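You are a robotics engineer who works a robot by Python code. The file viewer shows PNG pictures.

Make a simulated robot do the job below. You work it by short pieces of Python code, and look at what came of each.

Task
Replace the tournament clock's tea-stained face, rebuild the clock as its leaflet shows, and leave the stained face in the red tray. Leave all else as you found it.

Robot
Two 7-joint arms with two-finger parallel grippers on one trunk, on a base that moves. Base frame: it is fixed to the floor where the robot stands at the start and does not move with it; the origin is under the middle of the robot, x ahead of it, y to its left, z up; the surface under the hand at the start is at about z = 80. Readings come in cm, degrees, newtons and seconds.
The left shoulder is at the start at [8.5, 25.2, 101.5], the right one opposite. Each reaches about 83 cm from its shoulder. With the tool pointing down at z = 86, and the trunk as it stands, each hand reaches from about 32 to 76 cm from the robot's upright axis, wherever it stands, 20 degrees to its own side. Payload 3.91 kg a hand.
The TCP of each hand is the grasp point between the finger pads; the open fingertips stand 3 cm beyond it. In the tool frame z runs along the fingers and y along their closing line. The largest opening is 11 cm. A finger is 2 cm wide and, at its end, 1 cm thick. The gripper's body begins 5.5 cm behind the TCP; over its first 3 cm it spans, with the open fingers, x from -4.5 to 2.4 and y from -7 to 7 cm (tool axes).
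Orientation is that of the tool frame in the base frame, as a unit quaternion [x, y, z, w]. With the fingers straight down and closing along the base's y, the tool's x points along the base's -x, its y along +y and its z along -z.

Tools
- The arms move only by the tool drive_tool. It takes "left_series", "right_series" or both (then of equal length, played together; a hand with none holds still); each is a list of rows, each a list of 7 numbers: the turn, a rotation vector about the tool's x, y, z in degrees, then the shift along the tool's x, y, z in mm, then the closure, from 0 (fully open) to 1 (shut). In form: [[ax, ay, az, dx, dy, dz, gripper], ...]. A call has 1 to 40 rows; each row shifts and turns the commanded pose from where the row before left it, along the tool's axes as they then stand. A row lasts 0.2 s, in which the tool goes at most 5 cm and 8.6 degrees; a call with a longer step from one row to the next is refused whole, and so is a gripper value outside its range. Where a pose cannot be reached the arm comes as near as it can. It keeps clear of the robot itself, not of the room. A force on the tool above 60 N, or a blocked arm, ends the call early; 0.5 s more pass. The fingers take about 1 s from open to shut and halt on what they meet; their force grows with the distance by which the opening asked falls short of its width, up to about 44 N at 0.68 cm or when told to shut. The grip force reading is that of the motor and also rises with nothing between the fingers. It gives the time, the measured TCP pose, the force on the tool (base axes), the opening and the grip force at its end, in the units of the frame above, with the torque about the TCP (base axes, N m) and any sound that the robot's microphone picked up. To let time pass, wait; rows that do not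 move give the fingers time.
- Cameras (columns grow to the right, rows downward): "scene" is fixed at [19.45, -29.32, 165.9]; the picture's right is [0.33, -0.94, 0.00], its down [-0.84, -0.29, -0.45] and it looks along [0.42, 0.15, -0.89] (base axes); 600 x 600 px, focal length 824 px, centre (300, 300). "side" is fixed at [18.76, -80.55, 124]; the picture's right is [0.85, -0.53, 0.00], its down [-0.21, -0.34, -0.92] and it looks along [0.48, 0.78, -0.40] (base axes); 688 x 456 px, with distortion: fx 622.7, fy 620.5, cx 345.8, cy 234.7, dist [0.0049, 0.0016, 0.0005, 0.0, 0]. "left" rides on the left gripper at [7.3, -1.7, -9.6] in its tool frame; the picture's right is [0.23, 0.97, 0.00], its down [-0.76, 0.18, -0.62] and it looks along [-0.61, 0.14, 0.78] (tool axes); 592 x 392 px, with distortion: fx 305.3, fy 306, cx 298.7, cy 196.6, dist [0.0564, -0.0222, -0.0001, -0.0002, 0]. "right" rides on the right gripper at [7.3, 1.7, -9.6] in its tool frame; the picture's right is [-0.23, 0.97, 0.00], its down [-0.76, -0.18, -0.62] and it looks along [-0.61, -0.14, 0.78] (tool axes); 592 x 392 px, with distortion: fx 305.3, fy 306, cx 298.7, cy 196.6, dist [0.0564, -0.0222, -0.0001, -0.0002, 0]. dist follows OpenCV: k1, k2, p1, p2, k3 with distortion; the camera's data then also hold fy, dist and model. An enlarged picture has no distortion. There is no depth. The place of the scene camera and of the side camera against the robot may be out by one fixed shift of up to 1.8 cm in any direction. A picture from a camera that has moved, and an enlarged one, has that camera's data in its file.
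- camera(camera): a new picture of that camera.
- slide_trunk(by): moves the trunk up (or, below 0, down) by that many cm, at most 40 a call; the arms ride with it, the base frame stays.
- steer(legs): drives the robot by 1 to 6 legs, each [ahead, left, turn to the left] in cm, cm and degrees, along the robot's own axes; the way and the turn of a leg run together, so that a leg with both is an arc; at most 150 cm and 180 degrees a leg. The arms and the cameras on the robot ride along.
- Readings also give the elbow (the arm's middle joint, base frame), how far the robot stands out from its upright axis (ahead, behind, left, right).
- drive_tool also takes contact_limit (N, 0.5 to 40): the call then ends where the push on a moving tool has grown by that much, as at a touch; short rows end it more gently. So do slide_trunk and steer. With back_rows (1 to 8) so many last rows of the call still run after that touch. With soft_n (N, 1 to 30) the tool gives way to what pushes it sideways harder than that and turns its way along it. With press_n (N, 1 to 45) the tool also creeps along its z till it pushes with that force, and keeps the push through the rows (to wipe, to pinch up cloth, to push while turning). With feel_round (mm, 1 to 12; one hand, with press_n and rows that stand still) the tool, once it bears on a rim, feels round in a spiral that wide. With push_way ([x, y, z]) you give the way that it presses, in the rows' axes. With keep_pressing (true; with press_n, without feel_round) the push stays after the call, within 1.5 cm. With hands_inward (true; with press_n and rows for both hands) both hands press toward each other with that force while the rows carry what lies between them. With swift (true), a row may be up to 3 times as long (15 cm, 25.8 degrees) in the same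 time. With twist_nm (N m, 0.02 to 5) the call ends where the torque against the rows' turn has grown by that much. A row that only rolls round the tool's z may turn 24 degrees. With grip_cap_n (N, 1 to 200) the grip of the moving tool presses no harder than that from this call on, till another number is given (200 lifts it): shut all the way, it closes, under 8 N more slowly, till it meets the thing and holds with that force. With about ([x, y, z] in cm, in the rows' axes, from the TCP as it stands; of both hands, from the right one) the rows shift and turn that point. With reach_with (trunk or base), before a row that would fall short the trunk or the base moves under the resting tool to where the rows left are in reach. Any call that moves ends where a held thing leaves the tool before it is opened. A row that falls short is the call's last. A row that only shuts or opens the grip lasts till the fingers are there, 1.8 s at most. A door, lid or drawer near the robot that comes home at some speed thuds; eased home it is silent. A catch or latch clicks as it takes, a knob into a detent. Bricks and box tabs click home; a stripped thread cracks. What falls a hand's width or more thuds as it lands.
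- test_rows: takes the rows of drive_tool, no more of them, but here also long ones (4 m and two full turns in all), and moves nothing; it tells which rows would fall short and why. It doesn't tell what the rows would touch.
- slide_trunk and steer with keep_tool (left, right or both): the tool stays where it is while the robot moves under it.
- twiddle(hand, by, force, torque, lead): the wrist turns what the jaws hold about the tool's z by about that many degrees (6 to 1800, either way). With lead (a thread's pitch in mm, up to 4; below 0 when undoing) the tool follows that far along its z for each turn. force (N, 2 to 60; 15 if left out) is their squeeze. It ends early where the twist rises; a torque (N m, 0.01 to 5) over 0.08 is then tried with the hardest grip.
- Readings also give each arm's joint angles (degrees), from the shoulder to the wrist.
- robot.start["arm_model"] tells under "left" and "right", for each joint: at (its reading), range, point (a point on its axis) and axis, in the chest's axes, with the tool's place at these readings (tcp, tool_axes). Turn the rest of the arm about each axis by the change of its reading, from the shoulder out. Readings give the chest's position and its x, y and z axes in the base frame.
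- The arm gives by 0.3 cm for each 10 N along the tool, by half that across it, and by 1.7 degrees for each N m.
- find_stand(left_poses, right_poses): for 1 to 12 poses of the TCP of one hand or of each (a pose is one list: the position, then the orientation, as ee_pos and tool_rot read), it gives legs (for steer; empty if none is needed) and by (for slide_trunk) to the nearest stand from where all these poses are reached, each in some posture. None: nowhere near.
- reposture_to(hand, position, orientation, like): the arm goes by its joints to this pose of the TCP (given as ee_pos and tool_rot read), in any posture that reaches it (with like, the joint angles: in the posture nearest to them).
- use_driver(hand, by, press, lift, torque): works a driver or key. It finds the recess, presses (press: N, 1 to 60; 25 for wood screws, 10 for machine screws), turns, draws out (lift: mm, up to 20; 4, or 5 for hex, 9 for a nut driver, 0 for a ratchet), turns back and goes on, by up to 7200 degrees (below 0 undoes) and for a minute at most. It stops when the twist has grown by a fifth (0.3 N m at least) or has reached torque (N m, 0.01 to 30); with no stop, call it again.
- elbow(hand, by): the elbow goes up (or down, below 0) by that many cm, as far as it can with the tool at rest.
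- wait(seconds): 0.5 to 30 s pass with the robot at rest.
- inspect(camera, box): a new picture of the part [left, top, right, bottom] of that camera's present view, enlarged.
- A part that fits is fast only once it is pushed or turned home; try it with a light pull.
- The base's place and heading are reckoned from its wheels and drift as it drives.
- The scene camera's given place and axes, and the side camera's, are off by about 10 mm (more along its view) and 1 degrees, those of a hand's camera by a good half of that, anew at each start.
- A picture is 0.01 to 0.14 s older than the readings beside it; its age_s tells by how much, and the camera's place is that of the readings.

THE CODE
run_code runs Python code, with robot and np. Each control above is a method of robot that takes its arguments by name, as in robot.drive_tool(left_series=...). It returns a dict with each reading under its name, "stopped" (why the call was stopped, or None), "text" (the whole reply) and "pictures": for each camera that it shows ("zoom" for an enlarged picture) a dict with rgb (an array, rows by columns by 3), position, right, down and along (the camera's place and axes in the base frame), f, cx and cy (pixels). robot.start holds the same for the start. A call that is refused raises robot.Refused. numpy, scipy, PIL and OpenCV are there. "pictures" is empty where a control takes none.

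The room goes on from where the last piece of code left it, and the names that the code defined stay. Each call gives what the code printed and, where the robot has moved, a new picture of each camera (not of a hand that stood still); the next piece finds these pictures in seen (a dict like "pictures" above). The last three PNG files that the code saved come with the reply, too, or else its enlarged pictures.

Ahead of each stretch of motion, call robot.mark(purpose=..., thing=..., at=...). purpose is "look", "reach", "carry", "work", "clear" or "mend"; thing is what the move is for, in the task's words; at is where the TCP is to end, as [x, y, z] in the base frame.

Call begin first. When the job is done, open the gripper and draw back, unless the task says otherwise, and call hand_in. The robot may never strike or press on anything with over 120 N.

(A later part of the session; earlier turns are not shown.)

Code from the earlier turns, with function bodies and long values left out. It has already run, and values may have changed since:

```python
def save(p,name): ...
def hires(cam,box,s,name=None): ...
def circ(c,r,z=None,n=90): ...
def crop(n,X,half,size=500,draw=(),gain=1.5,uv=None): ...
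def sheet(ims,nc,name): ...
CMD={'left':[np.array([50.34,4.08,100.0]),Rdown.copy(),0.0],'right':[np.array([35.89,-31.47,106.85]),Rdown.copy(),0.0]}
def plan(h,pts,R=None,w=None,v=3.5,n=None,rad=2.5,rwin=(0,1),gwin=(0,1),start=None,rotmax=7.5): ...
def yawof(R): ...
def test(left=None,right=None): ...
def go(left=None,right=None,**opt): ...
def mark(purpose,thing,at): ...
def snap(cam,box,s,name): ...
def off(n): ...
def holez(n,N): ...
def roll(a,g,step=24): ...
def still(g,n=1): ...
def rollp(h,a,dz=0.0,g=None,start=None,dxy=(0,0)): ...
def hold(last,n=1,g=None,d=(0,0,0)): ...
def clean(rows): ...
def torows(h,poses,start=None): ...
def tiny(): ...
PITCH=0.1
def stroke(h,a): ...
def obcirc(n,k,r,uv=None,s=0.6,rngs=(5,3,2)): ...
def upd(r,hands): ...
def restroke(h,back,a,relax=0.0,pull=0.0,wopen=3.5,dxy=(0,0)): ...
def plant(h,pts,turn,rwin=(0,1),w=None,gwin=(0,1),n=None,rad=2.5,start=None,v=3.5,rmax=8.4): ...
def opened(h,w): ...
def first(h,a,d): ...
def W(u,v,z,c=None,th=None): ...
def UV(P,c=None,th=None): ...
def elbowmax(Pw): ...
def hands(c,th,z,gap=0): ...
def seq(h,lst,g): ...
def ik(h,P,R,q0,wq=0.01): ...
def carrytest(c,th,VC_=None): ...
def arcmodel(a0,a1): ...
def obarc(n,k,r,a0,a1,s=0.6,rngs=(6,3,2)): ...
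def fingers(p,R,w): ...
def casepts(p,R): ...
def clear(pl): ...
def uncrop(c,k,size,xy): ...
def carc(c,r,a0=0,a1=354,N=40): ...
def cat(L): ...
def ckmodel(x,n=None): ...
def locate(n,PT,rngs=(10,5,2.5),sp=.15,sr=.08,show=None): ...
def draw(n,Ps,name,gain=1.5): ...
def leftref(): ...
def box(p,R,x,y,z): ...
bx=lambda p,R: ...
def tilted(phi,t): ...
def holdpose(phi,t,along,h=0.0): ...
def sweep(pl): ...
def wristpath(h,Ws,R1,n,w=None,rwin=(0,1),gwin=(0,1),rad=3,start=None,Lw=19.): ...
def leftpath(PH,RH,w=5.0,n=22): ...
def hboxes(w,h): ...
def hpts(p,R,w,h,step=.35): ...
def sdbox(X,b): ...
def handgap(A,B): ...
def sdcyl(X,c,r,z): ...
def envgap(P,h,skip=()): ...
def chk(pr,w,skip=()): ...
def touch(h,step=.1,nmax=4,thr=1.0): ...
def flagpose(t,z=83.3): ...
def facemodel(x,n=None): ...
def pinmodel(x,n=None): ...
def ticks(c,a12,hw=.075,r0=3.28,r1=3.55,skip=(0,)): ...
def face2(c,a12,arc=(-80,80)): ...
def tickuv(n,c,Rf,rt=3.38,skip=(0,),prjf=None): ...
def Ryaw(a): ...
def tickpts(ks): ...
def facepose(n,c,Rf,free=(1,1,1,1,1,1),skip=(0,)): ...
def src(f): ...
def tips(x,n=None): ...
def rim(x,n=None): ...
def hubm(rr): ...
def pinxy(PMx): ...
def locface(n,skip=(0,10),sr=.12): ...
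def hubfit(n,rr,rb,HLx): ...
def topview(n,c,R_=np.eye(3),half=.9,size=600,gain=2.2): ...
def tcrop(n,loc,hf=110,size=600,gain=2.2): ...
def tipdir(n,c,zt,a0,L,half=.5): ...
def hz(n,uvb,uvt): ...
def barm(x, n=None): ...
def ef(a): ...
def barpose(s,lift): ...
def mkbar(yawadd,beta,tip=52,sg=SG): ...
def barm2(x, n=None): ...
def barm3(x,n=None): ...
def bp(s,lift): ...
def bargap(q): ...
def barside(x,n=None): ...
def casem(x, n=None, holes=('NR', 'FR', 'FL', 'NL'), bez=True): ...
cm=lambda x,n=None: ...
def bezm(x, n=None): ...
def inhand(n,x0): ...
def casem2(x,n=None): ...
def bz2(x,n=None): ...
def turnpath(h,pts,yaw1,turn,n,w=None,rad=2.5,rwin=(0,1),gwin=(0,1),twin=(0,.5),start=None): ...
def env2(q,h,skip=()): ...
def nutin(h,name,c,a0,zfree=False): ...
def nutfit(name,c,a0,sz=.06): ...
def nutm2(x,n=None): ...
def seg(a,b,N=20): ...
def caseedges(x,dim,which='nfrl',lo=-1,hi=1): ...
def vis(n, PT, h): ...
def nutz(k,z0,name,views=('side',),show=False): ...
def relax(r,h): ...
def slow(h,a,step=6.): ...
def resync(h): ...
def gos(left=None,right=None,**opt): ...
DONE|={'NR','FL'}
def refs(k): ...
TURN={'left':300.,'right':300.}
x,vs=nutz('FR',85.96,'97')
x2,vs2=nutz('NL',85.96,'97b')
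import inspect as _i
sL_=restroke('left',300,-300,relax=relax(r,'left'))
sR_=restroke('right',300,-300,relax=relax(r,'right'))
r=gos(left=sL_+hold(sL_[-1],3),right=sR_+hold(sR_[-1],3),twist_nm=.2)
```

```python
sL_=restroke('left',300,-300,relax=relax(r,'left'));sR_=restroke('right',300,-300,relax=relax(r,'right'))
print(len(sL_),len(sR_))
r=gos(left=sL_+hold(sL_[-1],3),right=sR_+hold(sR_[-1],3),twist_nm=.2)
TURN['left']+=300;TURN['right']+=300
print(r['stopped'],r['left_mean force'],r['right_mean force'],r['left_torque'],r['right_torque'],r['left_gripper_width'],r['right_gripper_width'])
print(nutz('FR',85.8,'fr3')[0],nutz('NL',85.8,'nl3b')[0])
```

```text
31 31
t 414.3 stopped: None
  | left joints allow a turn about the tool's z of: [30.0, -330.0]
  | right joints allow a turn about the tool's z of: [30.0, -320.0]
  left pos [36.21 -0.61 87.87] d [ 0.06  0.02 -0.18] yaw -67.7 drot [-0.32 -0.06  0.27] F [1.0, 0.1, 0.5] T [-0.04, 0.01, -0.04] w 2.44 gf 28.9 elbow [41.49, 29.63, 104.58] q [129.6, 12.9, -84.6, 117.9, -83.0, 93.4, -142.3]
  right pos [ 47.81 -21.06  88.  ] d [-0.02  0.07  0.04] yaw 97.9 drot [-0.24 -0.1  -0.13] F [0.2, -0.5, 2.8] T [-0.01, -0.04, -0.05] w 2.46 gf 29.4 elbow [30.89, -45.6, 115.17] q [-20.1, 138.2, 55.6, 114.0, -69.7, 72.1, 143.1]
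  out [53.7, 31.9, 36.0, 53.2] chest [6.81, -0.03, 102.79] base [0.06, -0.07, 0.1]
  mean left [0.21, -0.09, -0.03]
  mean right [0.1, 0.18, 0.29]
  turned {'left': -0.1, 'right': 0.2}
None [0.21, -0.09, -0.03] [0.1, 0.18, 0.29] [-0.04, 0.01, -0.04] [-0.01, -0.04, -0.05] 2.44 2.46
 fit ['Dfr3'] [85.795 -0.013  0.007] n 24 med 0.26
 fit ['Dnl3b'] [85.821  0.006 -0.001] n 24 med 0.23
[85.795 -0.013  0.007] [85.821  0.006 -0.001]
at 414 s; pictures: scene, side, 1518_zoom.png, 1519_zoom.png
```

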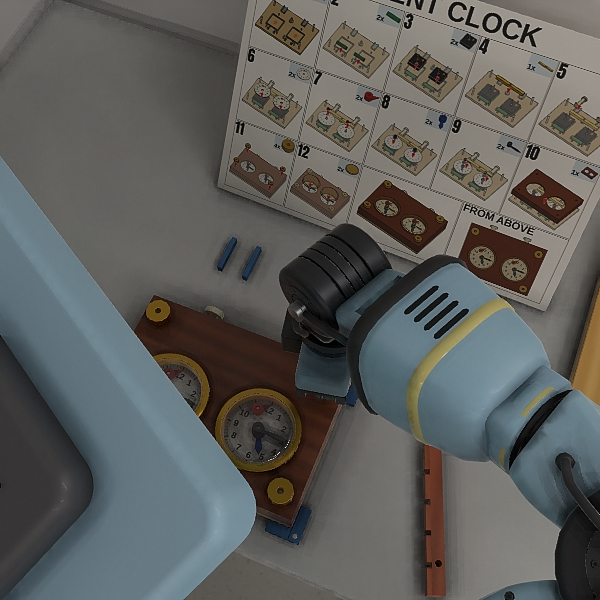

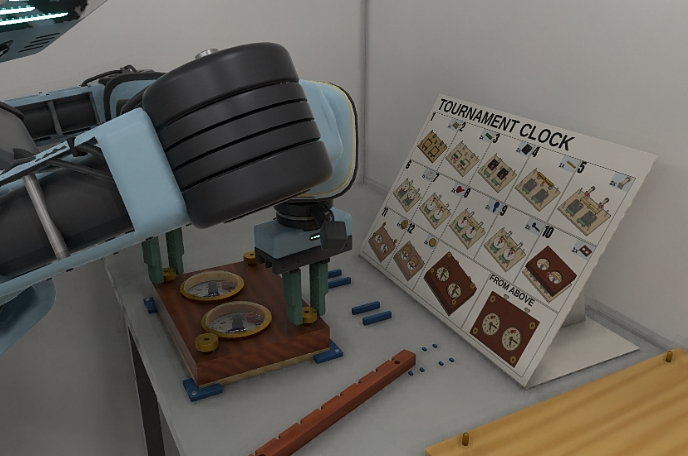

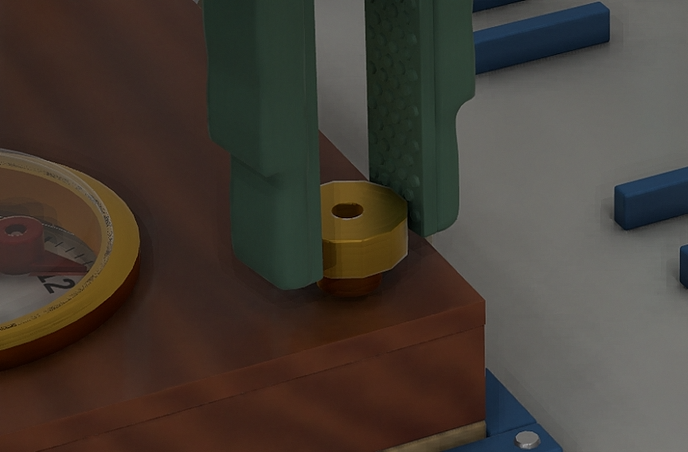

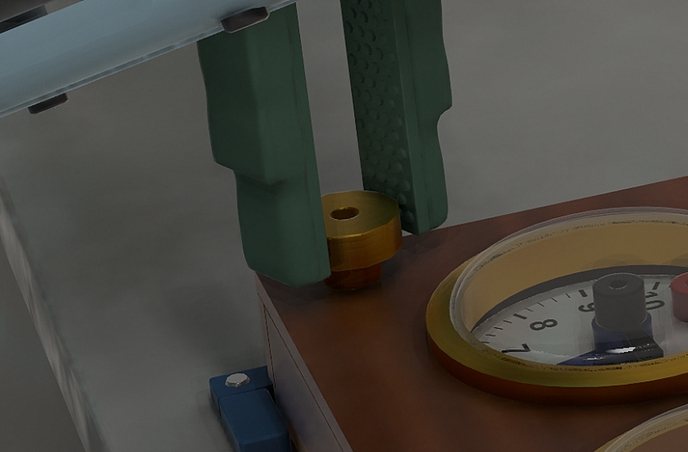

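```python
sL_=restroke('left',300,-300,relax=relax(r,'left'));sR_=restroke('right',300,-300,relax=relax(r,'right'))
print(len(sL_),len(sR_))
r=gos(left=sL_+hold(sL_[-1],3),right=sR_+hold(sR_[-1],3),twist_nm=.2)
TURN['left']+=300;TURN['right']+=300
print(r['stopped'],r['left_mean force'],r['right_mean force'],r['left_torque'],r['right_torque'],r['left_gripper_width'],r['right_gripper_width'])
print(nutz('FR',85.72,'fr4')[0],nutz('NL',85.72,'nl4b')[0])
```

```text
31 31
t 422.2 stopped: None
  | left joints allow a turn about the tool's z of: [30.0, -330.0]
  | right joints allow a turn about the tool's z of: [30.0, -320.0]
  left pos [36.2  -0.69 87.94] d [ 0.05 -0.06 -0.03] yaw -68.1 drot [-0.06 -0.09 -0.08] F [-0.1, 0.0, 0.1] T [0.04, 0.0, -0.02] w 2.31 gf 27.2 elbow [41.68, 29.54, 104.79] q [129.5, 12.8, -84.7, 117.8, -83.1, 93.4, -142.5]
  right pos [ 47.86 -21.1   87.9 ] d [0.03 0.03 0.02] yaw 97.9 drot [ 0.08  0.09 -0.13] F [-1.0, -0.1, 0.0] T [0.0, 0.01, -0.04] w 2.31 gf 28.5 elbow [31.28, -45.7, 115.22] q [-20.5, 138.0, 55.7, 113.9, -69.8, 72.1, 143.2]
  out [53.8, 31.9, 35.9, 53.3] chest [6.81, -0.03, 102.82] base [0.06, -0.07, 0.1]
  mean left [-0.35, 0.06, 0.13]
  mean right [-0.08, -0.29, 0.2]
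  turned {'left': 0.3, 'right': -0.0}
None [-0.35, 0.06, 0.13] [-0.08, -0.29, 0.2] [0.04, 0.0, -0.02] [0.0, 0.01, -0.04] 2.31 2.31
 fit ['Dfr4'] [85.714 -0.016  0.008] n 24 med 0.24
 fit ['Dnl4b'] [85.735 -0.001  0.   ] n 24 med 0.23
[85.714 -0.016  0.008] [85.735 -0.001  0.   ]
at 422 s; pictures: scene, side, 1522_zoom.png, 1523_zoom.png
```

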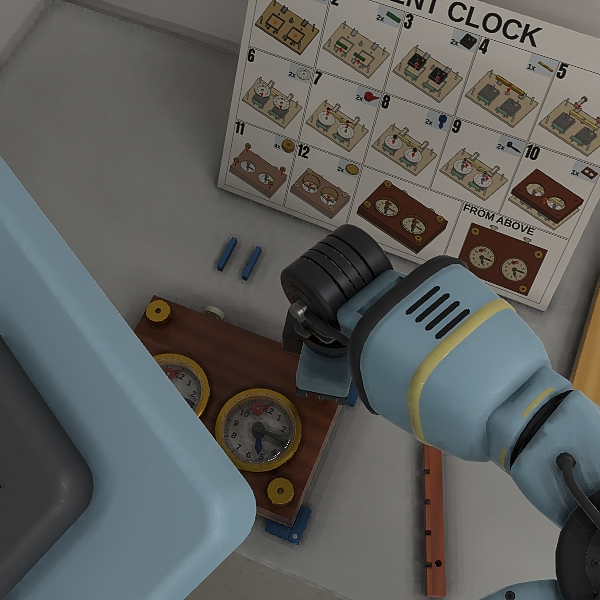

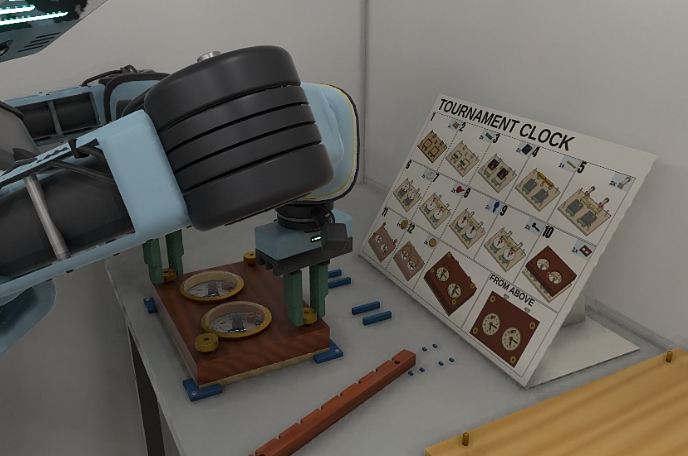

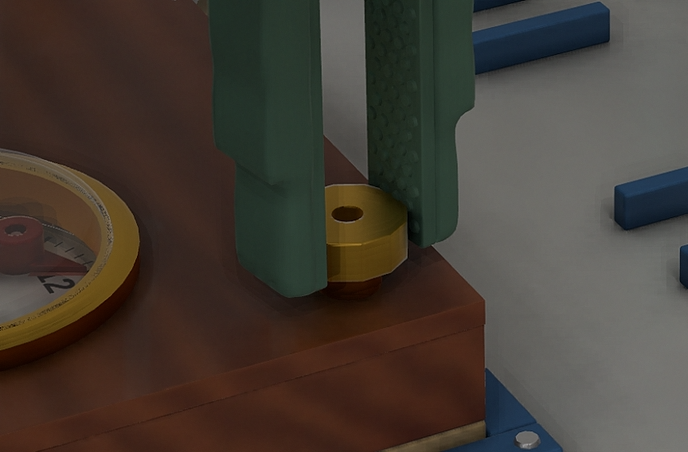

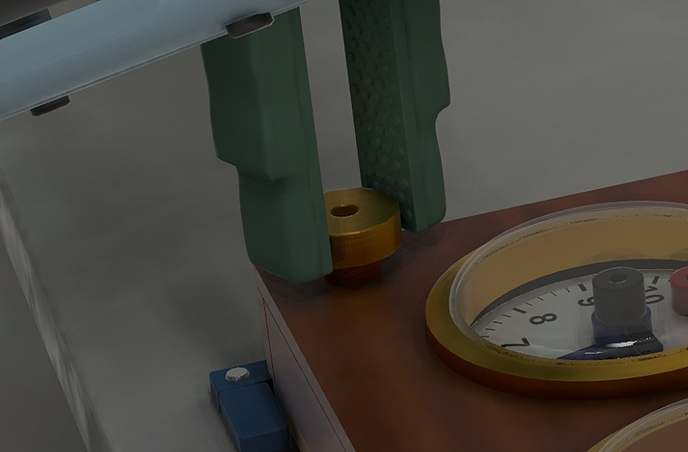

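```python
sL_=restroke('left',300,-170,relax=relax(r,'left'));sR_=restroke('right',300,-170,relax=relax(r,'right'))
print(len(sL_),len(sR_))
r=gos(left=sL_,right=sR_,twist_nm=.15)
TURN['left']+=170;TURN['right']+=170
print(r['stopped'],r['left_torque'],r['right_torque'],r['left_gripper_width'],r['right_gripper_width'])
```

```text
26 26
t 429.2 stopped: None
  | left joints allow a turn about the tool's z of: [160.0, -200.0]
  | right joints allow a turn about the tool's z of: [160.0, -190.0]
  left pos [36.1  -0.66 87.79] d [-0.05 -0.03 -0.14] yaw 62.1 drot [0.  0.  0.1] F [-0.8, -0.2, -0.5] T [0.01, -0.01, -0.02] w 2.48 gf 28.5 elbow [40.95, 30.11, 108.1] q [135.7, 13.2, -90.5, 117.9, -79.6, 86.8, -13.4]
  right pos [ 47.76 -21.16  87.79] d [-0.07 -0.03 -0.05] yaw -132.1 drot [-0.05  0.1  -0.1 ] F [0.3, 0.4, 0.9] T [-0.02, -0.03, -0.03] w 2.48 gf 27.1 elbow [31.91, -46.97, 111.77] q [-29.8, 134.6, 67.5, 113.9, -75.2, 79.8, 15.6]
  out [56.7, 31.8, 35.7, 54.3] chest [6.81, -0.03, 102.84] base [0.06, -0.07, 0.1]
  turned {'left': 229.8, 'right': 230.0}
None [0.01, -0.01, -0.02] [-0.02, -0.03, -0.03] 2.48 2.48
at 429 s; pictures: scene, right, left, side
```

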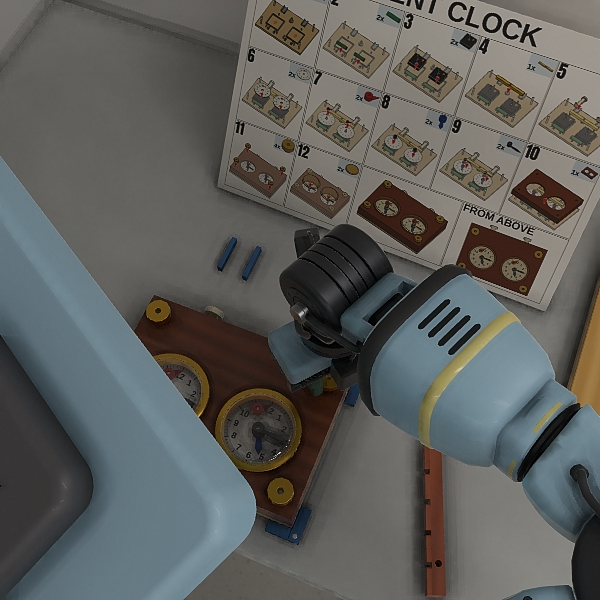

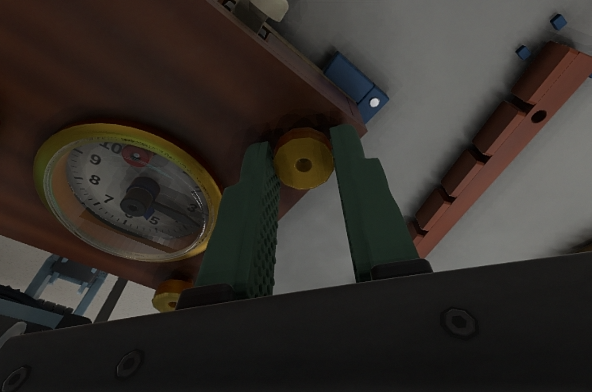

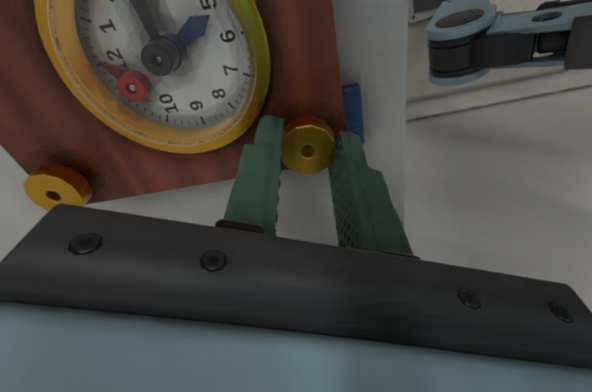

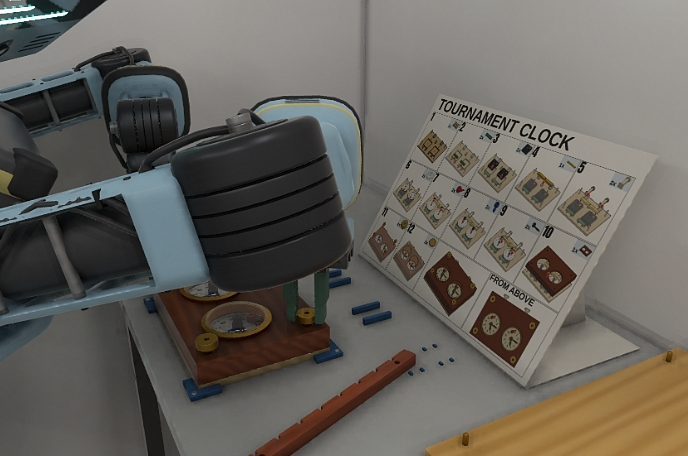

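```python
r=gos(left=slow('left',-132),right=slow('right',-132),twist_nm=.12)
print(r['stopped'],r['left_torque'],r['right_torque'],r['left_gripper_width'],r['right_gripper_width'])
print(r['text'])
```

```text
t 432.4 stopped: stopped in row 13 (left hand): the torque grew by the amount asked; the commanded pose is now the measured one
  | left joints allow a turn about the tool's z of: [80.0, -270.0]
  | right joints allow a turn about the tool's z of: [90.0, -260.0]
  | stopped in row 13 (left hand): the torque grew by the amount asked; the commanded pose is now the measured one
  left pos [36.27 -0.71 87.76] d [ 0.12 -0.08 -0.13] yaw -10.1 drot [-0.07 -0.1  59.9 ] F [0.4, -0.9, 0.7] T [-0.05, -0.01, -0.11] w 2.47 gf 28.4 elbow [41.4, 29.96, 106.09] q [131.8, 13.0, -86.9, 117.9, -82.0, 90.9, -84.7]
  right pos [ 47.77 -21.17  87.77] d [-0.06 -0.04 -0.04] yaw 156.1 drot [ 0.16  0.18 60.1 ] F [-1.2, -0.3, -0.4] T [-0.01, 0.03, -0.05] w 2.48 gf 28.1 elbow [31.54, -46.32, 113.47] q [-24.7, 136.2, 61.0, 113.8, -72.3, 75.6, 86.0]
  out [56.5, 31.9, 35.8, 53.9] chest [6.8, -0.03, 102.83] base [0.06, -0.07, 0.1]
  turned {'left': 72.2, 'right': 71.8}
stopped in row 13 (left hand): the torque grew by the amount asked; the commanded pose is now the measured one [-0.05, -0.01, -0.11] [-0.01, 0.03, -0.05] 2.47 2.48
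time: 432.4
left_ee_pos: [36.27, -0.71, 87.76]
left_tool_rot: [0.088, 0.996, 0.0, 0.001]
left_ft_force: [0.4, -0.9, 0.7]
left_torque: [-0.05, -0.01, -0.11]
left_gripper_width: 2.47
left_grip_force: 28.4
left_joint angles: [131.8, 13.0, -86.9, 117.9, -82.0, 90.9, -84.7]
left_elbow: [41.4, 29.96, 106.09]
right_ee_pos: [47.77, -21.17, 87.77]
right_tool_rot: [0.978, -0.207, -0.002, 0.0]
right_ft_force: [-1.2, -0.3, -0.4]
right_torque: [-0.01, 0.03, -0.05]
right_gripper_width: 2.48
right_grip_force: 28.1
right_joint angles: [-24.7, 136.2, 61.0, 113.8, -72.3, 75.6, 86.0]
right_elbow: [31.54, -46.32, 113.47]
left joints allow a turn about the tool's z of: [80.0, -270.0]
right joints allow a turn about the tool's z of: [90.0, -260.0]
trunk travel left (down, up): [-27.7, 23.7]
robot x, y, heading: [0.06, -0.07, 0.1]
stands out: [56.5, 31.9, 35.8, 53.9]
chest position: [6.8, -0.03, 102.83]
chest axes: [[0.8212, 0.0, -0.5706], [0.0001, 1.0, 0.0], [0.5706, -0.0001, 0.8212]]
stopped in row 13 (left hand): the torque grew by the amount asked; the commanded pose is now the measured one
at 432 s; pictures: scene, right, left, side
```

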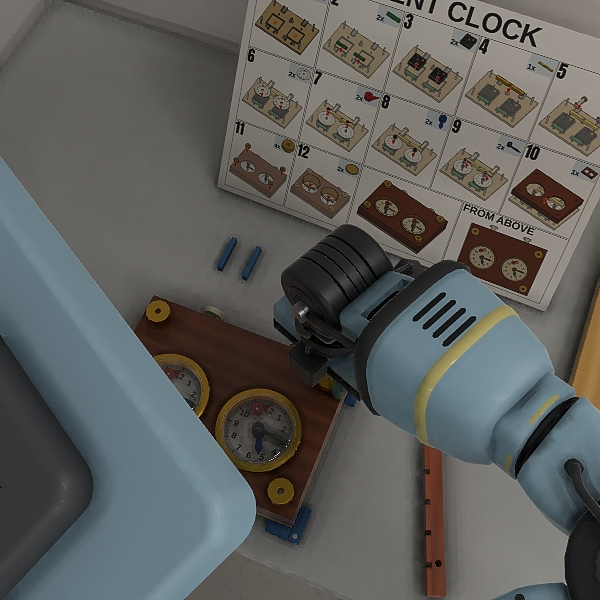

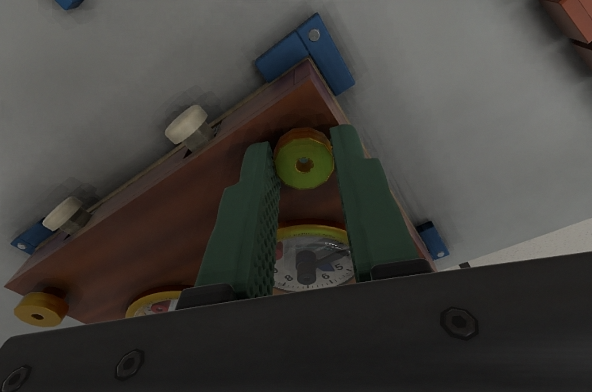

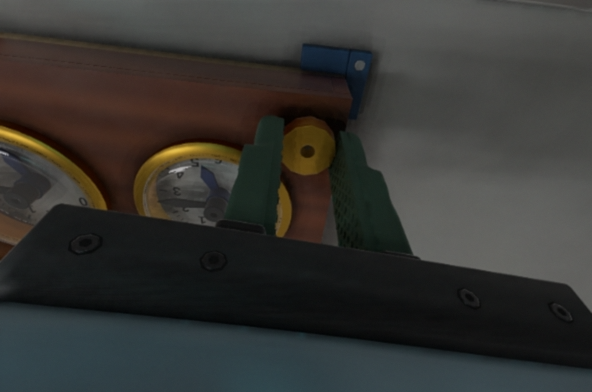

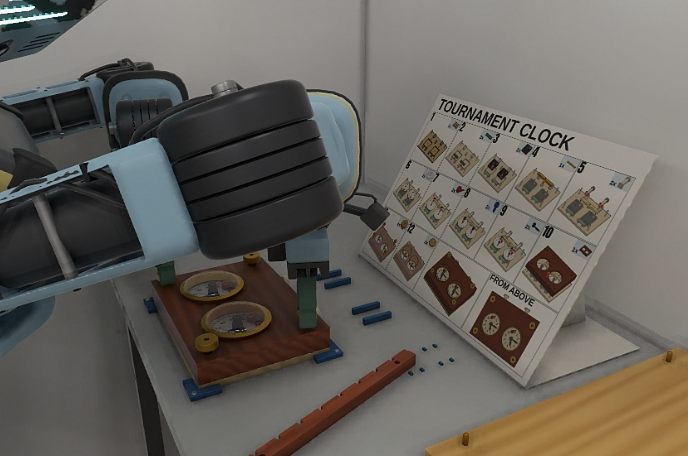

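```python
TURN['left']+=72;TURN['right']+=72
r=gos(right=slow('right',-64,4),twist_nm=.12)
print(r['stopped'],r['left_torque'],r['right_torque'],r['left_gripper_width'],r['right_gripper_width'])
```

```text
t 433.5 stopped: stopped in row 3 (right hand): the torque grew by the amount asked; the commanded pose is now the measured one
  | right joints allow a turn about the tool's z of: [80.0, -270.0]
  | stopped in row 3 (right hand): the torque grew by the amount asked; the commanded pose is now the measured one
  right pos [ 47.77 -21.18  87.77] d [ 0.   -0.01  0.02] yaw 147.5 drot [ 0.32 -0.14 55.38] F [-1.2, -0.4, -0.3] T [0.02, 0.01, -0.06] w 2.48 gf 28.1 elbow [31.25, -46.27, 113.94] q [-23.7, 136.6, 59.7, 113.8, -71.7, 74.7, 94.2]
  out [55.6, 31.9, 35.8, 53.8] chest [6.81, -0.03, 102.83] base [0.06, -0.07, 0.1]
  turned {'left': -0.3, 'right': 8.6}
stopped in row 3 (right hand): the torque grew by the amount asked; the commanded pose is now the measured one [0.06, 0.02, -0.03] [0.02, 0.01, -0.06] 2.47 2.48
at 433 s; pictures: scene, right, side
```

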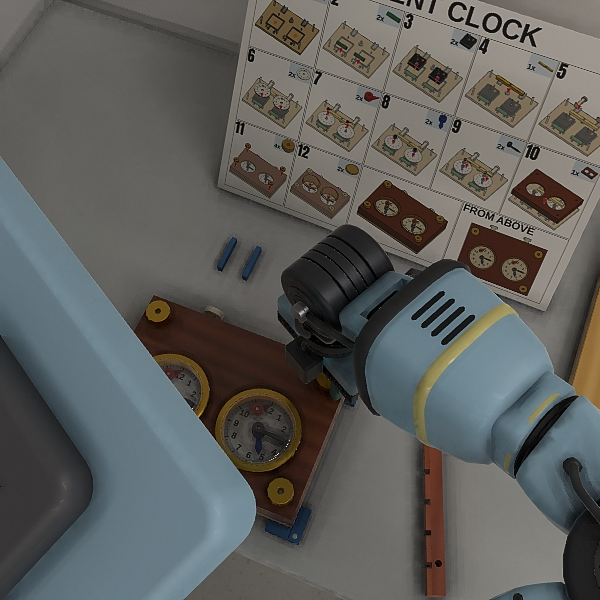

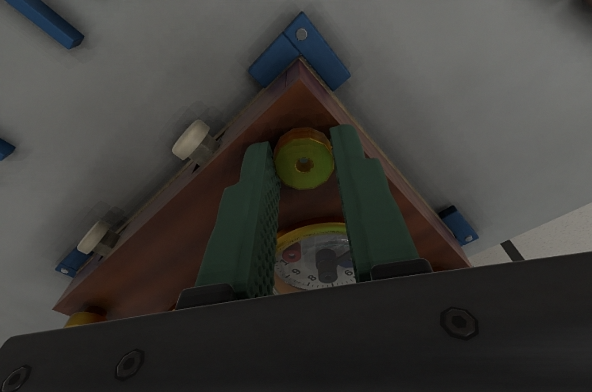

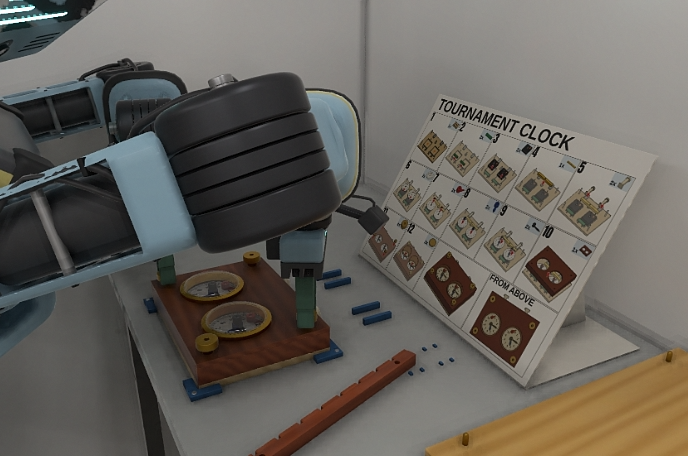

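```python
TURN['right']+=9
r=gos(left=slow('left',-12,1),right=slow('right',-12,1),twist_nm=.3)
print(r['stopped'],r['left_torque'],r['right_torque'],r['left_gripper_width'],r['right_gripper_width'])
```

```text
t 438.8 stopped: stopped in row 11 (left hand): the torque grew by the amount asked; the commanded pose is now the measured one
  | left joints allow a turn about the tool's z of: [70.0, -280.0]
  | right joints allow a turn about the tool's z of: [70.0, -280.0]
  | stopped in row 11 (left hand): the torque grew by the amount asked; the commanded pose is now the measured one
  left pos [36.28 -0.71 87.76] d [0.01 0.   0.  ] yaw -19.3 drot [-0.15 -0.09  2.76] F [-0.2, 0.6, 0.2] T [-0.01, 0.0, -0.05] w 2.47 gf 27.9 elbow [41.52, 29.74, 105.78] q [131.1, 12.9, -86.4, 117.9, -82.4, 91.5, -94.0]
  right pos [ 47.75 -21.19  87.77] d [-0.02 -0.01  0.  ] yaw 138.7 drot [ 0.02 -0.02  3.19] F [0.5, -0.3, 0.0] T [-0.04, 0.0, -0.11] w 2.47 gf 27.7 elbow [31.15, -45.81, 114.59] q [-22.6, 137.0, 58.3, 113.9, -71.1, 73.7, 102.9]
  out [54.5, 31.9, 35.9, 53.6] chest [6.81, -0.03, 102.83] base [0.06, -0.07, 0.1]
  turned {'left': 9.6, 'right': 8.8}
stopped in row 11 (left hand): the torque grew by the amount asked; the commanded pose is now the measured one [-0.01, 0.0, -0.05] [-0.04, 0.0, -0.11] 2.47 2.47
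at 439 s; pictures: scene, right, left, side
```

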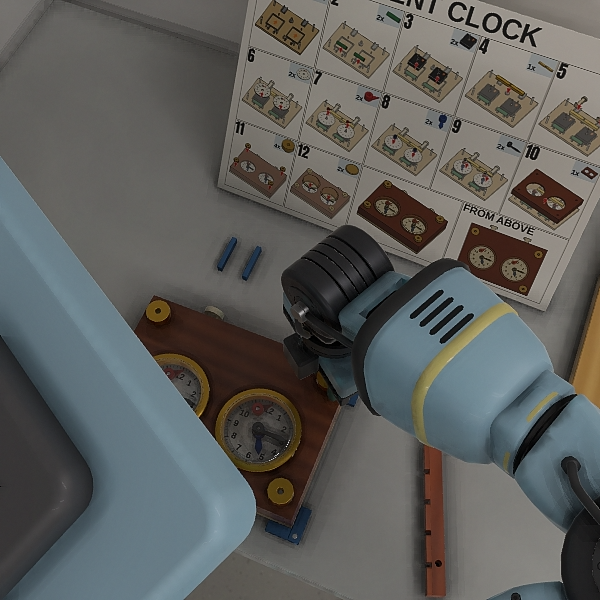

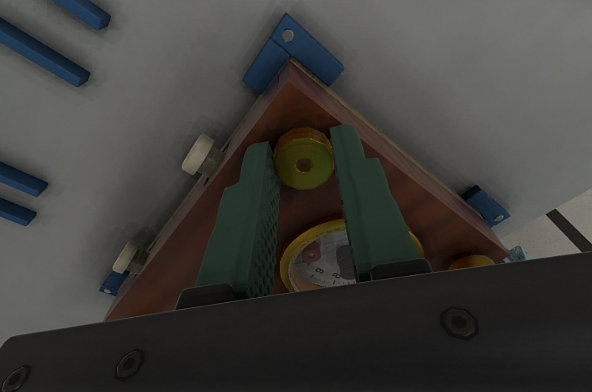

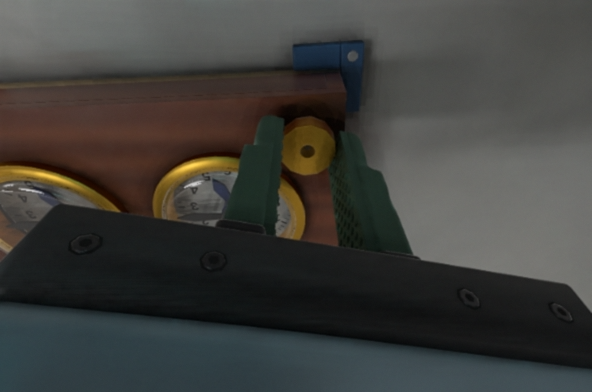

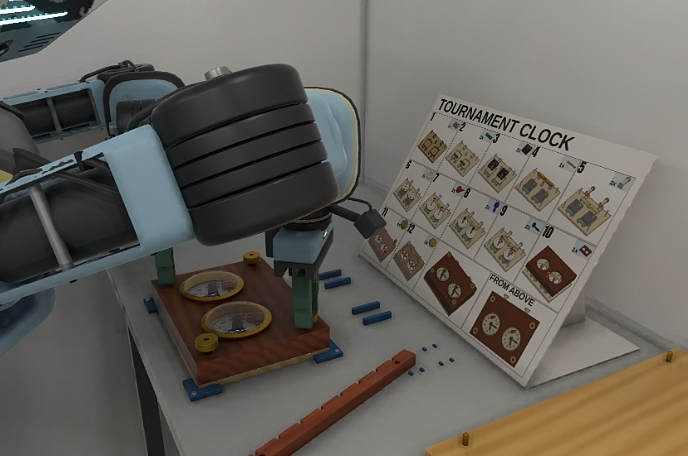

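```python
TURN['left']+=9.6;TURN['right']+=8.8;DONE.add('NL')
r=gos(right=slow('right',-12,1),twist_nm=.25)
print(r['stopped'],r['left_torque'],r['right_torque'],r['left_gripper_width'],r['right_gripper_width'],TURN)
```

```text
t 439.6 stopped: stopped in row 3 (right hand): the torque grew by the amount asked; the commanded pose is now the measured one
  | right joints allow a turn about the tool's z of: [70.0, -280.0]
  | stopped in row 3 (right hand): the torque grew by the amount asked; the commanded pose is now the measured one
  right pos [ 47.75 -21.19  87.77] d [0. 0. 0.] yaw 138.2 drot [ 0.04 -0.04 11.49] F [0.0, 0.6, 0.0] T [0.03, -0.05, -0.07] w 2.47 gf 27.8 elbow [31.3, -46.19, 114.33] q [-22.5, 137.0, 58.1, 113.9, -71.0, 73.6, 103.3]
  out [54.4, 31.9, 35.9, 53.6] chest [6.81, -0.03, 102.83] base [0.06, -0.07, 0.1]
  turned {'left': -0.1, 'right': 0.5}
stopped in row 3 (right hand): the torque grew by the amount asked; the commanded pose is now the measured one [-0.07, 0.02, -0.05] [0.03, -0.05, -0.07] 2.47 2.47 {'left': 1451.6, 'right': 1459.8}
at 440 s; pictures: scene, side
```

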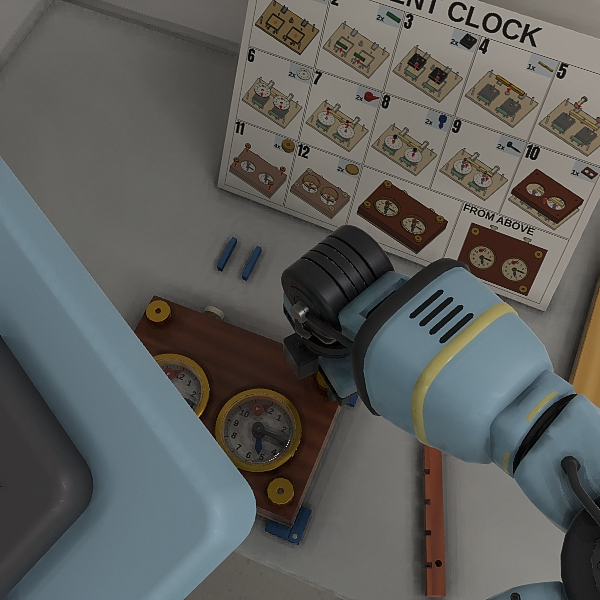

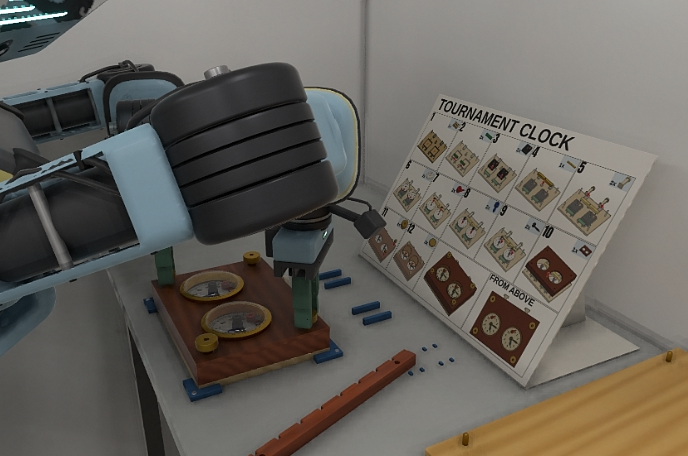

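```python
DONE.add('FR')
print(robot.start['left_ee_pos'],robot.start['right_ee_pos'],robot.start['left_tool_rot'],robot.start['right_tool_rot'])
```

```text
[50.4, 4.11, 100.02] [35.89, -31.46, 106.79] [0.0, 1.0, 0.0, 0.001] [0.0, 1.0, -0.001, 0.0]
at 440 s; pictures: none, as the robot has not moved
```

```python
oL=opened('left',3.7);oR=opened('right',3.7)
pL=CMD['left'][0];pR=CMD['right'][0]
eL=np.array([43,4,99.]);eR=np.array([47,-30,100.])
qL=oL+plan('left',[pL+[0,0,6],eL],w=11,gwin=(.35,1),n=9,start=oL[-1])
qR=oR+plan('right',[pR+[0,0,6],eR],w=11,gwin=(.35,1),n=9,start=oR[-1])
for a,b in zip(qL,qR):
    print(a[0].round(1),env2(a,'left'),elbowmax(a[0]).round(1),'|',b[0].round(1),env2(b,'right'),handgap(a,b))
t_=test(qL,qR)
```

```text
[36.3 -0.7 87.8] ('sNL', 0.47) [ 41.2  29.7 107.7] | [ 47.8 -21.2  87.8] ('sFR', 0.51) (np.float64(10.34), 10)
[36.3 -0.7 88.3] ('sNL', 0.47) [ 41.1  29.8 108.3] | [ 47.8 -21.2  88.3] ('sFR', 0.51) (np.float64(10.34), 10)
[36.3 -0.7 89.7] ('sNL', 1.15) [ 40.7  29.8 109.8] | [ 47.8 -21.2  89.8] ('sFR', 1.3) (np.float64(10.34), 10)
[36.3 -0.7 91.7] ('sNL', 3.12) [ 40.1  29.9 112. ] | [ 47.7 -21.2  92. ] ('sFR', 3.41) (np.float64(10.37), 10)
[37.  -0.2 94. ] ('sNL', 5.32) [ 39.3  30.5 113.9] | [ 47.7 -22.3  94.4] ('sFR', 5.72) (np.float64(10.89), 10)
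[38.6  0.9 95.6] ('sNL', 6.91) [ 38.7  31.8 114.6] | [ 47.5 -24.4  96. ] ('sFR', 7.4) (np.float64(12.65), 10)
[40.3  2.1 96.9] ('sNL', 8.24) [ 38.3  32.9 115. ] | [ 47.3 -26.5  97.5] ('sFR', 8.94) (np.float64(15.14), 10)
[41.7  3.1 98. ] ('sNL', 9.46) [ 38.   33.7 115.2] | [ 47.1 -28.3  98.8] ('sFR', 10.34) (np.float64(17.6), 10)
[42.6  3.7 98.7] ('sNL', 10.35) [ 37.8  34.1 115.4] | [ 47.  -29.5  99.7] ('sFR', 11.36) (np.float64(19.42), 10)
[43.  4. 99.] ('sNL', 10.69) [ 37.7  34.3 115.5] | [ 47. -30. 100.] ('sFR', 11.74) (np.float64(20.12), 10)
every row is in reach
at 440 s; pictures: scene, side
```

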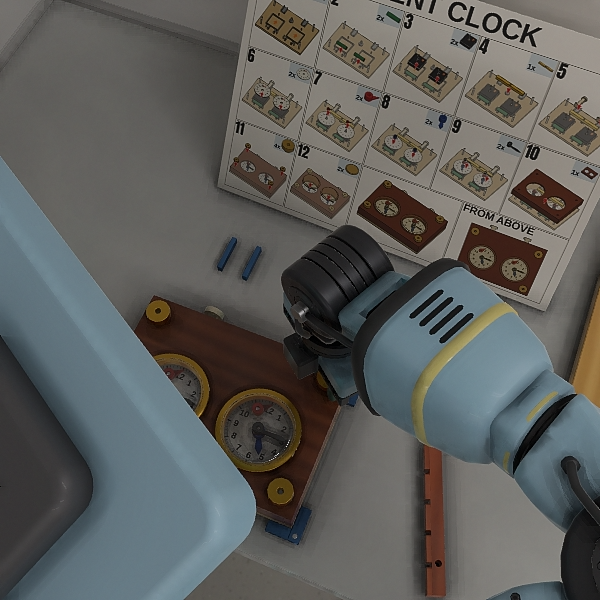

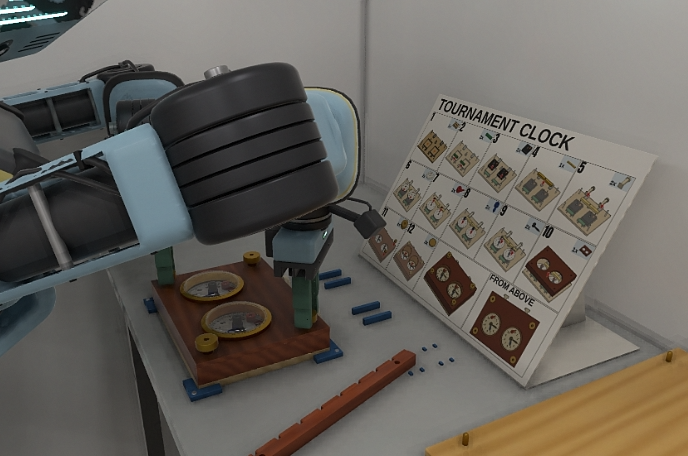

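```python
eL=np.array([38.5,-1.0,99.])
qL=oL+plan('left',[pL+[0,0,6],eL],w=11,gwin=(.45,1),n=9,start=oL[-1])
ok=True
for a,b in zip(qL,qR):
    em=elbowmax(a[0]);print(a[0].round(1),env2(a,'left'),em.round(1),'|',b[0].round(1),env2(b,'right'),handgap(a,b))
    ok&=em[1]<=31
t_=test(qL,qR)
if ok and 'every row is in reach' in t_['text']:
    mark('clear','the rebuilt clock',eR)
    r=go(left=qL,right=qR,grip_cap_n=200)
    print(r['text'])
```

```text
[36.3 -0.7 87.8] ('sNL', 0.47) [ 41.2  29.7 107.7] | [ 47.8 -21.2  87.8] ('sFR', 0.51) (np.float64(10.34), 10)
[36.3 -0.7 88.2] ('sNL', 0.47) [ 41.1  29.8 108.1] | [ 47.8 -21.2  88.3] ('sFR', 0.51) (np.float64(10.34), 10)
[36.3 -0.7 89.2] ('sNL', 0.75) [ 40.8  29.8 109.3] | [ 47.8 -21.2  89.8] ('sFR', 1.3) (np.float64(10.34), 10)
[36.3 -0.7 90.8] ('sNL', 2.18) [ 40.4  29.9 111. ] | [ 47.7 -21.2  92. ] ('sFR', 3.41) (np.float64(10.38), 10)
[36.4 -0.7 92.6] ('sNL', 3.99) [ 39.8  29.9 112.8] | [ 47.7 -22.3  94.4] ('sFR', 5.72) (np.float64(10.96), 10)
[36.7 -0.8 94.5] ('sNL', 5.99) [ 39.1  30.  114.5] | [ 47.5 -24.4  96. ] ('sFR', 7.4) (np.float64(12.18), 10)
[37.3 -0.8 96.2] ('sNL', 7.89) [ 38.5  30.  115.8] | [ 47.3 -26.5  97.5] ('sFR', 8.94) (np.float64(13.46), 10)
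[37.9 -0.9 97.7] ('sNL', 9.49) [ 38.1  29.9 116.7] | [ 47.1 -28.3  98.8] ('sFR', 10.34) (np.float64(14.66), 10)
[38.3 -1.  98.6] ('sNL', 10.62) [ 37.8  29.9 117.3] | [ 47.  -29.5  99.7] ('sFR', 11.36) (np.float64(15.57), 10)
[38.5 -1.  99. ] ('glL', 11.01) [ 37.7  29.9 117.5] | [ 47. -30. 100.] ('sFR', 11.74) (np.float64(15.92), 10)
every row is in reach
t 443.0 stopped: None
  | left joints allow a turn about the tool's z of: [70.0, -110.0]
  | right joints allow a turn about the tool's z of: [100.0, -260.0]
  left pos [38.3  -1.02 99.12] d [-0.2  -0.02  0.12] yaw -19.2 drot [-0.09  0.13  0.11] F [-0.3, -0.6, 0.2] T [-0.04, 0.0, 0.0] w 11.03 gf 0.1 elbow [40.14, 29.05, 111.4] q [140.4, 11.9, -76.7, 107.1, -70.4, 100.4, -100.3]
  right pos [ 47.34 -29.95  99.74] d [ 0.34  0.05 -0.26] yaw 138.4 drot [-0.15 -0.07  0.26] F [0.6, -0.2, 0.3] T [0.02, 0.01, 0.0] w 11.02 gf 0.1 elbow [24.66, -50.84, 116.59] q [-9.4, 125.8, 61.3, 107.7, -63.0, 92.4, 89.0]
  out [53.8, 31.8, 35.3, 58.4] chest [6.8, -0.06, 102.88] base [0.06, -0.07, 0.1]
time: 443.0
left_ee_pos: [38.3, -1.02, 99.12]
left_tool_rot: [0.167, 0.986, -0.002, 0.001]
left_ft_force: [-0.3, -0.6, 0.2]
left_torque: [-0.04, 0.0, 0.0]
left_gripper_width: 11.03
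left_grip_force: 0.1
left_joint angles: [140.4, 11.9, -76.7, 107.1, -70.4, 100.4, -100.3]
left_elbow: [40.14, 29.05, 111.4]
right_ee_pos: [47.34, -29.95, 99.74]
right_tool_rot: [0.935, -0.355, -0.001, 0.0]
right_ft_force: [0.6, -0.2, 0.3]
right_torque: [0.02, 0.01, 0.0]
right_gripper_width: 11.02
right_grip_force: 0.1
right_joint angles: [-9.4, 125.8, 61.3, 107.7, -63.0, 92.4, 89.0]
right_elbow: [24.66, -50.84, 116.59]
left joints allow a turn about the tool's z of: [70.0, -110.0]
right joints allow a turn about the tool's z of: [100.0, -260.0]
trunk travel left (down, up): [-27.7, 23.7]
robot x, y, heading: [0.06, -0.07, 0.1]
stands out: [53.8, 31.8, 35.3, 58.4]
chest position: [6.8, -0.06, 102.88]
chest axes: [[0.8213, 0.0, -0.5705], [0.0, 1.0, 0.0], [0.5705, 0.0, 0.8213]]
at 443 s; pictures: scene, right, left, side
```

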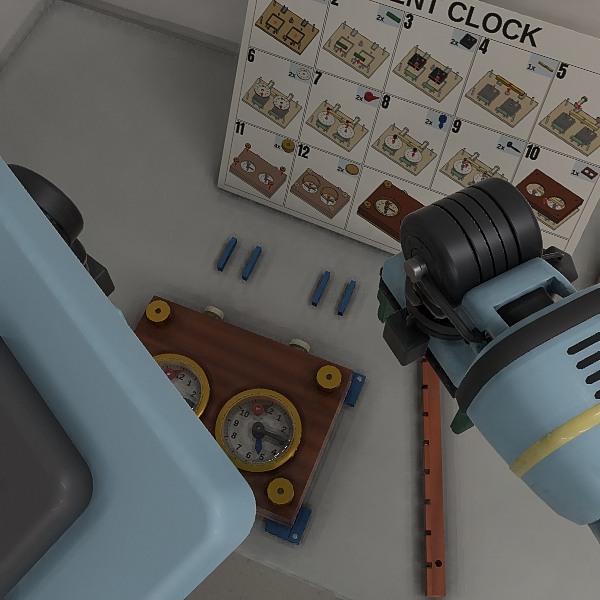

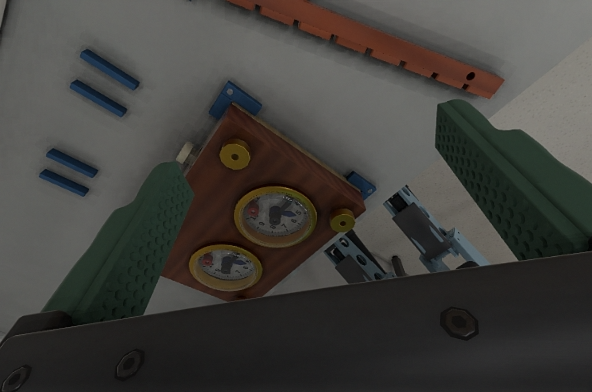

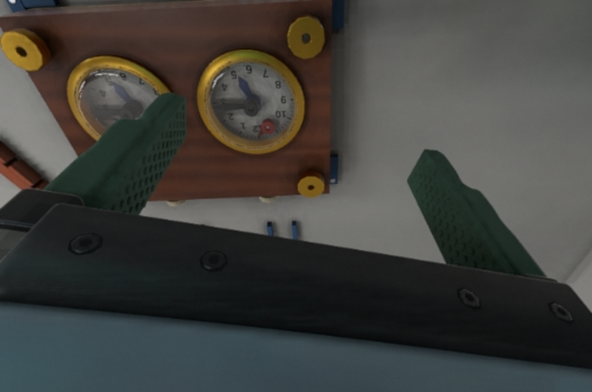

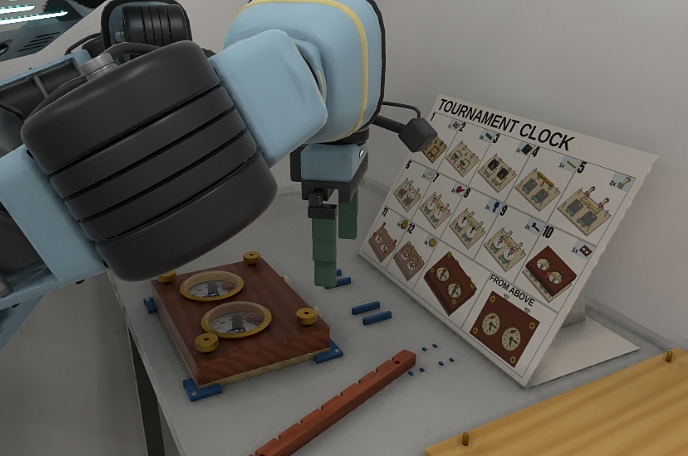

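```python
for k in ('NR','FR','FL','NL'):
    try: print(k,nutz(k,85.65,'fin'+k)[0])
    except Exception as e: print(k,e)
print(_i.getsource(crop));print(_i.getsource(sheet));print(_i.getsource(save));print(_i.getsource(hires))
a=snap('side',[130,230,340,400],6,'DF');b=snap('scene',[120,280,380,560],5,'SF')
print([ (k,type(v)) for k,v in a.items()])
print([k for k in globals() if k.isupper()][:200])
```

```text
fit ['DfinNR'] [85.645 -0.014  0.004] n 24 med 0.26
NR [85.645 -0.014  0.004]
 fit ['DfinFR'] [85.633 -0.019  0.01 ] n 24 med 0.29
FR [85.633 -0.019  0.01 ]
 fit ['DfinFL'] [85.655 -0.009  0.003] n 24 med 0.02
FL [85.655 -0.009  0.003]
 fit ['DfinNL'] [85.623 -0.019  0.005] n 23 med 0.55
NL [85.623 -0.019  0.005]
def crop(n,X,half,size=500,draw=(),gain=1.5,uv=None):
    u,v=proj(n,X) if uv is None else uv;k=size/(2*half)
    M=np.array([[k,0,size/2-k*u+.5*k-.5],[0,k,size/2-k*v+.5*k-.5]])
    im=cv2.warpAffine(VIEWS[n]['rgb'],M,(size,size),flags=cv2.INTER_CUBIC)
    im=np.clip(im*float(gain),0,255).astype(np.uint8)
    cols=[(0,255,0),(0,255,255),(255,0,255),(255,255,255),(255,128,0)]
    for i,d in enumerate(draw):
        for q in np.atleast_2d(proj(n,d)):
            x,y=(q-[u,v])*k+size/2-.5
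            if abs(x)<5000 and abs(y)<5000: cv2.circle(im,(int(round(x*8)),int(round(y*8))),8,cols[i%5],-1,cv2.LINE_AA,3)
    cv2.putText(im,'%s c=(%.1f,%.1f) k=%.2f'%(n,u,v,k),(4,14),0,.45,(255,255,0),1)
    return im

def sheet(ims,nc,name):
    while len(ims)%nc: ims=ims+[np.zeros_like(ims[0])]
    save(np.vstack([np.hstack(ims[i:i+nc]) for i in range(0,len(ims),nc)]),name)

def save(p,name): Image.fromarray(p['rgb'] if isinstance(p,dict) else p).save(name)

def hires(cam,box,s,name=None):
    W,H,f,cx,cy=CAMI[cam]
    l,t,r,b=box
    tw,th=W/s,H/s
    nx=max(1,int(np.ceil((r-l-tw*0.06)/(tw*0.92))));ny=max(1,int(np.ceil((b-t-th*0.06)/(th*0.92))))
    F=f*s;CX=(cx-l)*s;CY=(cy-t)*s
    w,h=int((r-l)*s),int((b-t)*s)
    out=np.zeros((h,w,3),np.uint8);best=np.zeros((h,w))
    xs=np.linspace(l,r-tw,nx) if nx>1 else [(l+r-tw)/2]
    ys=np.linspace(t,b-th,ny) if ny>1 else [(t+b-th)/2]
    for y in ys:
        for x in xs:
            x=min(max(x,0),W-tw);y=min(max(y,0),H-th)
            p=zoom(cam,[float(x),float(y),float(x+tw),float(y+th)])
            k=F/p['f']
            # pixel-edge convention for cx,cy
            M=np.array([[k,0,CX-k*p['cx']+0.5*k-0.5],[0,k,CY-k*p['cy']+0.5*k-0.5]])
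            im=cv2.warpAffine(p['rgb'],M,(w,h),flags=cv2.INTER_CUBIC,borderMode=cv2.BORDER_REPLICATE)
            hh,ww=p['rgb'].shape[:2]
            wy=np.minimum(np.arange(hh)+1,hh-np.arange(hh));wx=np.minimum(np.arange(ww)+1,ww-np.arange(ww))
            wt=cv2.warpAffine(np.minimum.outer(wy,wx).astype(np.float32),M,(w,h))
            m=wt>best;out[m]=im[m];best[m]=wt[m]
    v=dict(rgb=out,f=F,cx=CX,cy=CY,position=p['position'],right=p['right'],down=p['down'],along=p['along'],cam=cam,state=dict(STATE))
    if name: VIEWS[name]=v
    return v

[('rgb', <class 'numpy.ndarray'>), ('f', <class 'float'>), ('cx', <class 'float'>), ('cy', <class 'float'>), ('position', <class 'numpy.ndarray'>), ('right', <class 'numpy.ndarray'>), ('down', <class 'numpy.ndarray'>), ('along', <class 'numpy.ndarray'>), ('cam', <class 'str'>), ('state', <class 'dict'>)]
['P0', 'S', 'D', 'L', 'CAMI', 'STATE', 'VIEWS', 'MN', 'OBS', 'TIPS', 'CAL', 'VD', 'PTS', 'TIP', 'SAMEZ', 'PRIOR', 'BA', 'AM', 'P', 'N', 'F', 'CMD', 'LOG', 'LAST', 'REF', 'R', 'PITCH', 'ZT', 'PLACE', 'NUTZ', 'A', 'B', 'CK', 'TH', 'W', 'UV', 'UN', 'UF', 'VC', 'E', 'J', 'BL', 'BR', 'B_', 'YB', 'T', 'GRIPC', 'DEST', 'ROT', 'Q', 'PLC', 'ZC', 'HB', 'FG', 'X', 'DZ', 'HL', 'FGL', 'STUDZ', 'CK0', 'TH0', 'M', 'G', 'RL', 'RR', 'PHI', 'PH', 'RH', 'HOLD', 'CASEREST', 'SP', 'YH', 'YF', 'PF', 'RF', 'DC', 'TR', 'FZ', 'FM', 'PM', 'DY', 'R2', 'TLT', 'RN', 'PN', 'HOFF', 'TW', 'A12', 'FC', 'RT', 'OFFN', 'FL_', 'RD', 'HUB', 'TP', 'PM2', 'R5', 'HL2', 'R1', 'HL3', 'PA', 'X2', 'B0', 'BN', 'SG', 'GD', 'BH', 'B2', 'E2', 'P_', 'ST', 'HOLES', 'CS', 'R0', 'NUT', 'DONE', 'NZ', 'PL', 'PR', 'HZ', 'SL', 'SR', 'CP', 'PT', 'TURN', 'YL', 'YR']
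at 443 s; pictures: 1556_zoom.png, 1557_zoom.png, 1558_zoom.png
```

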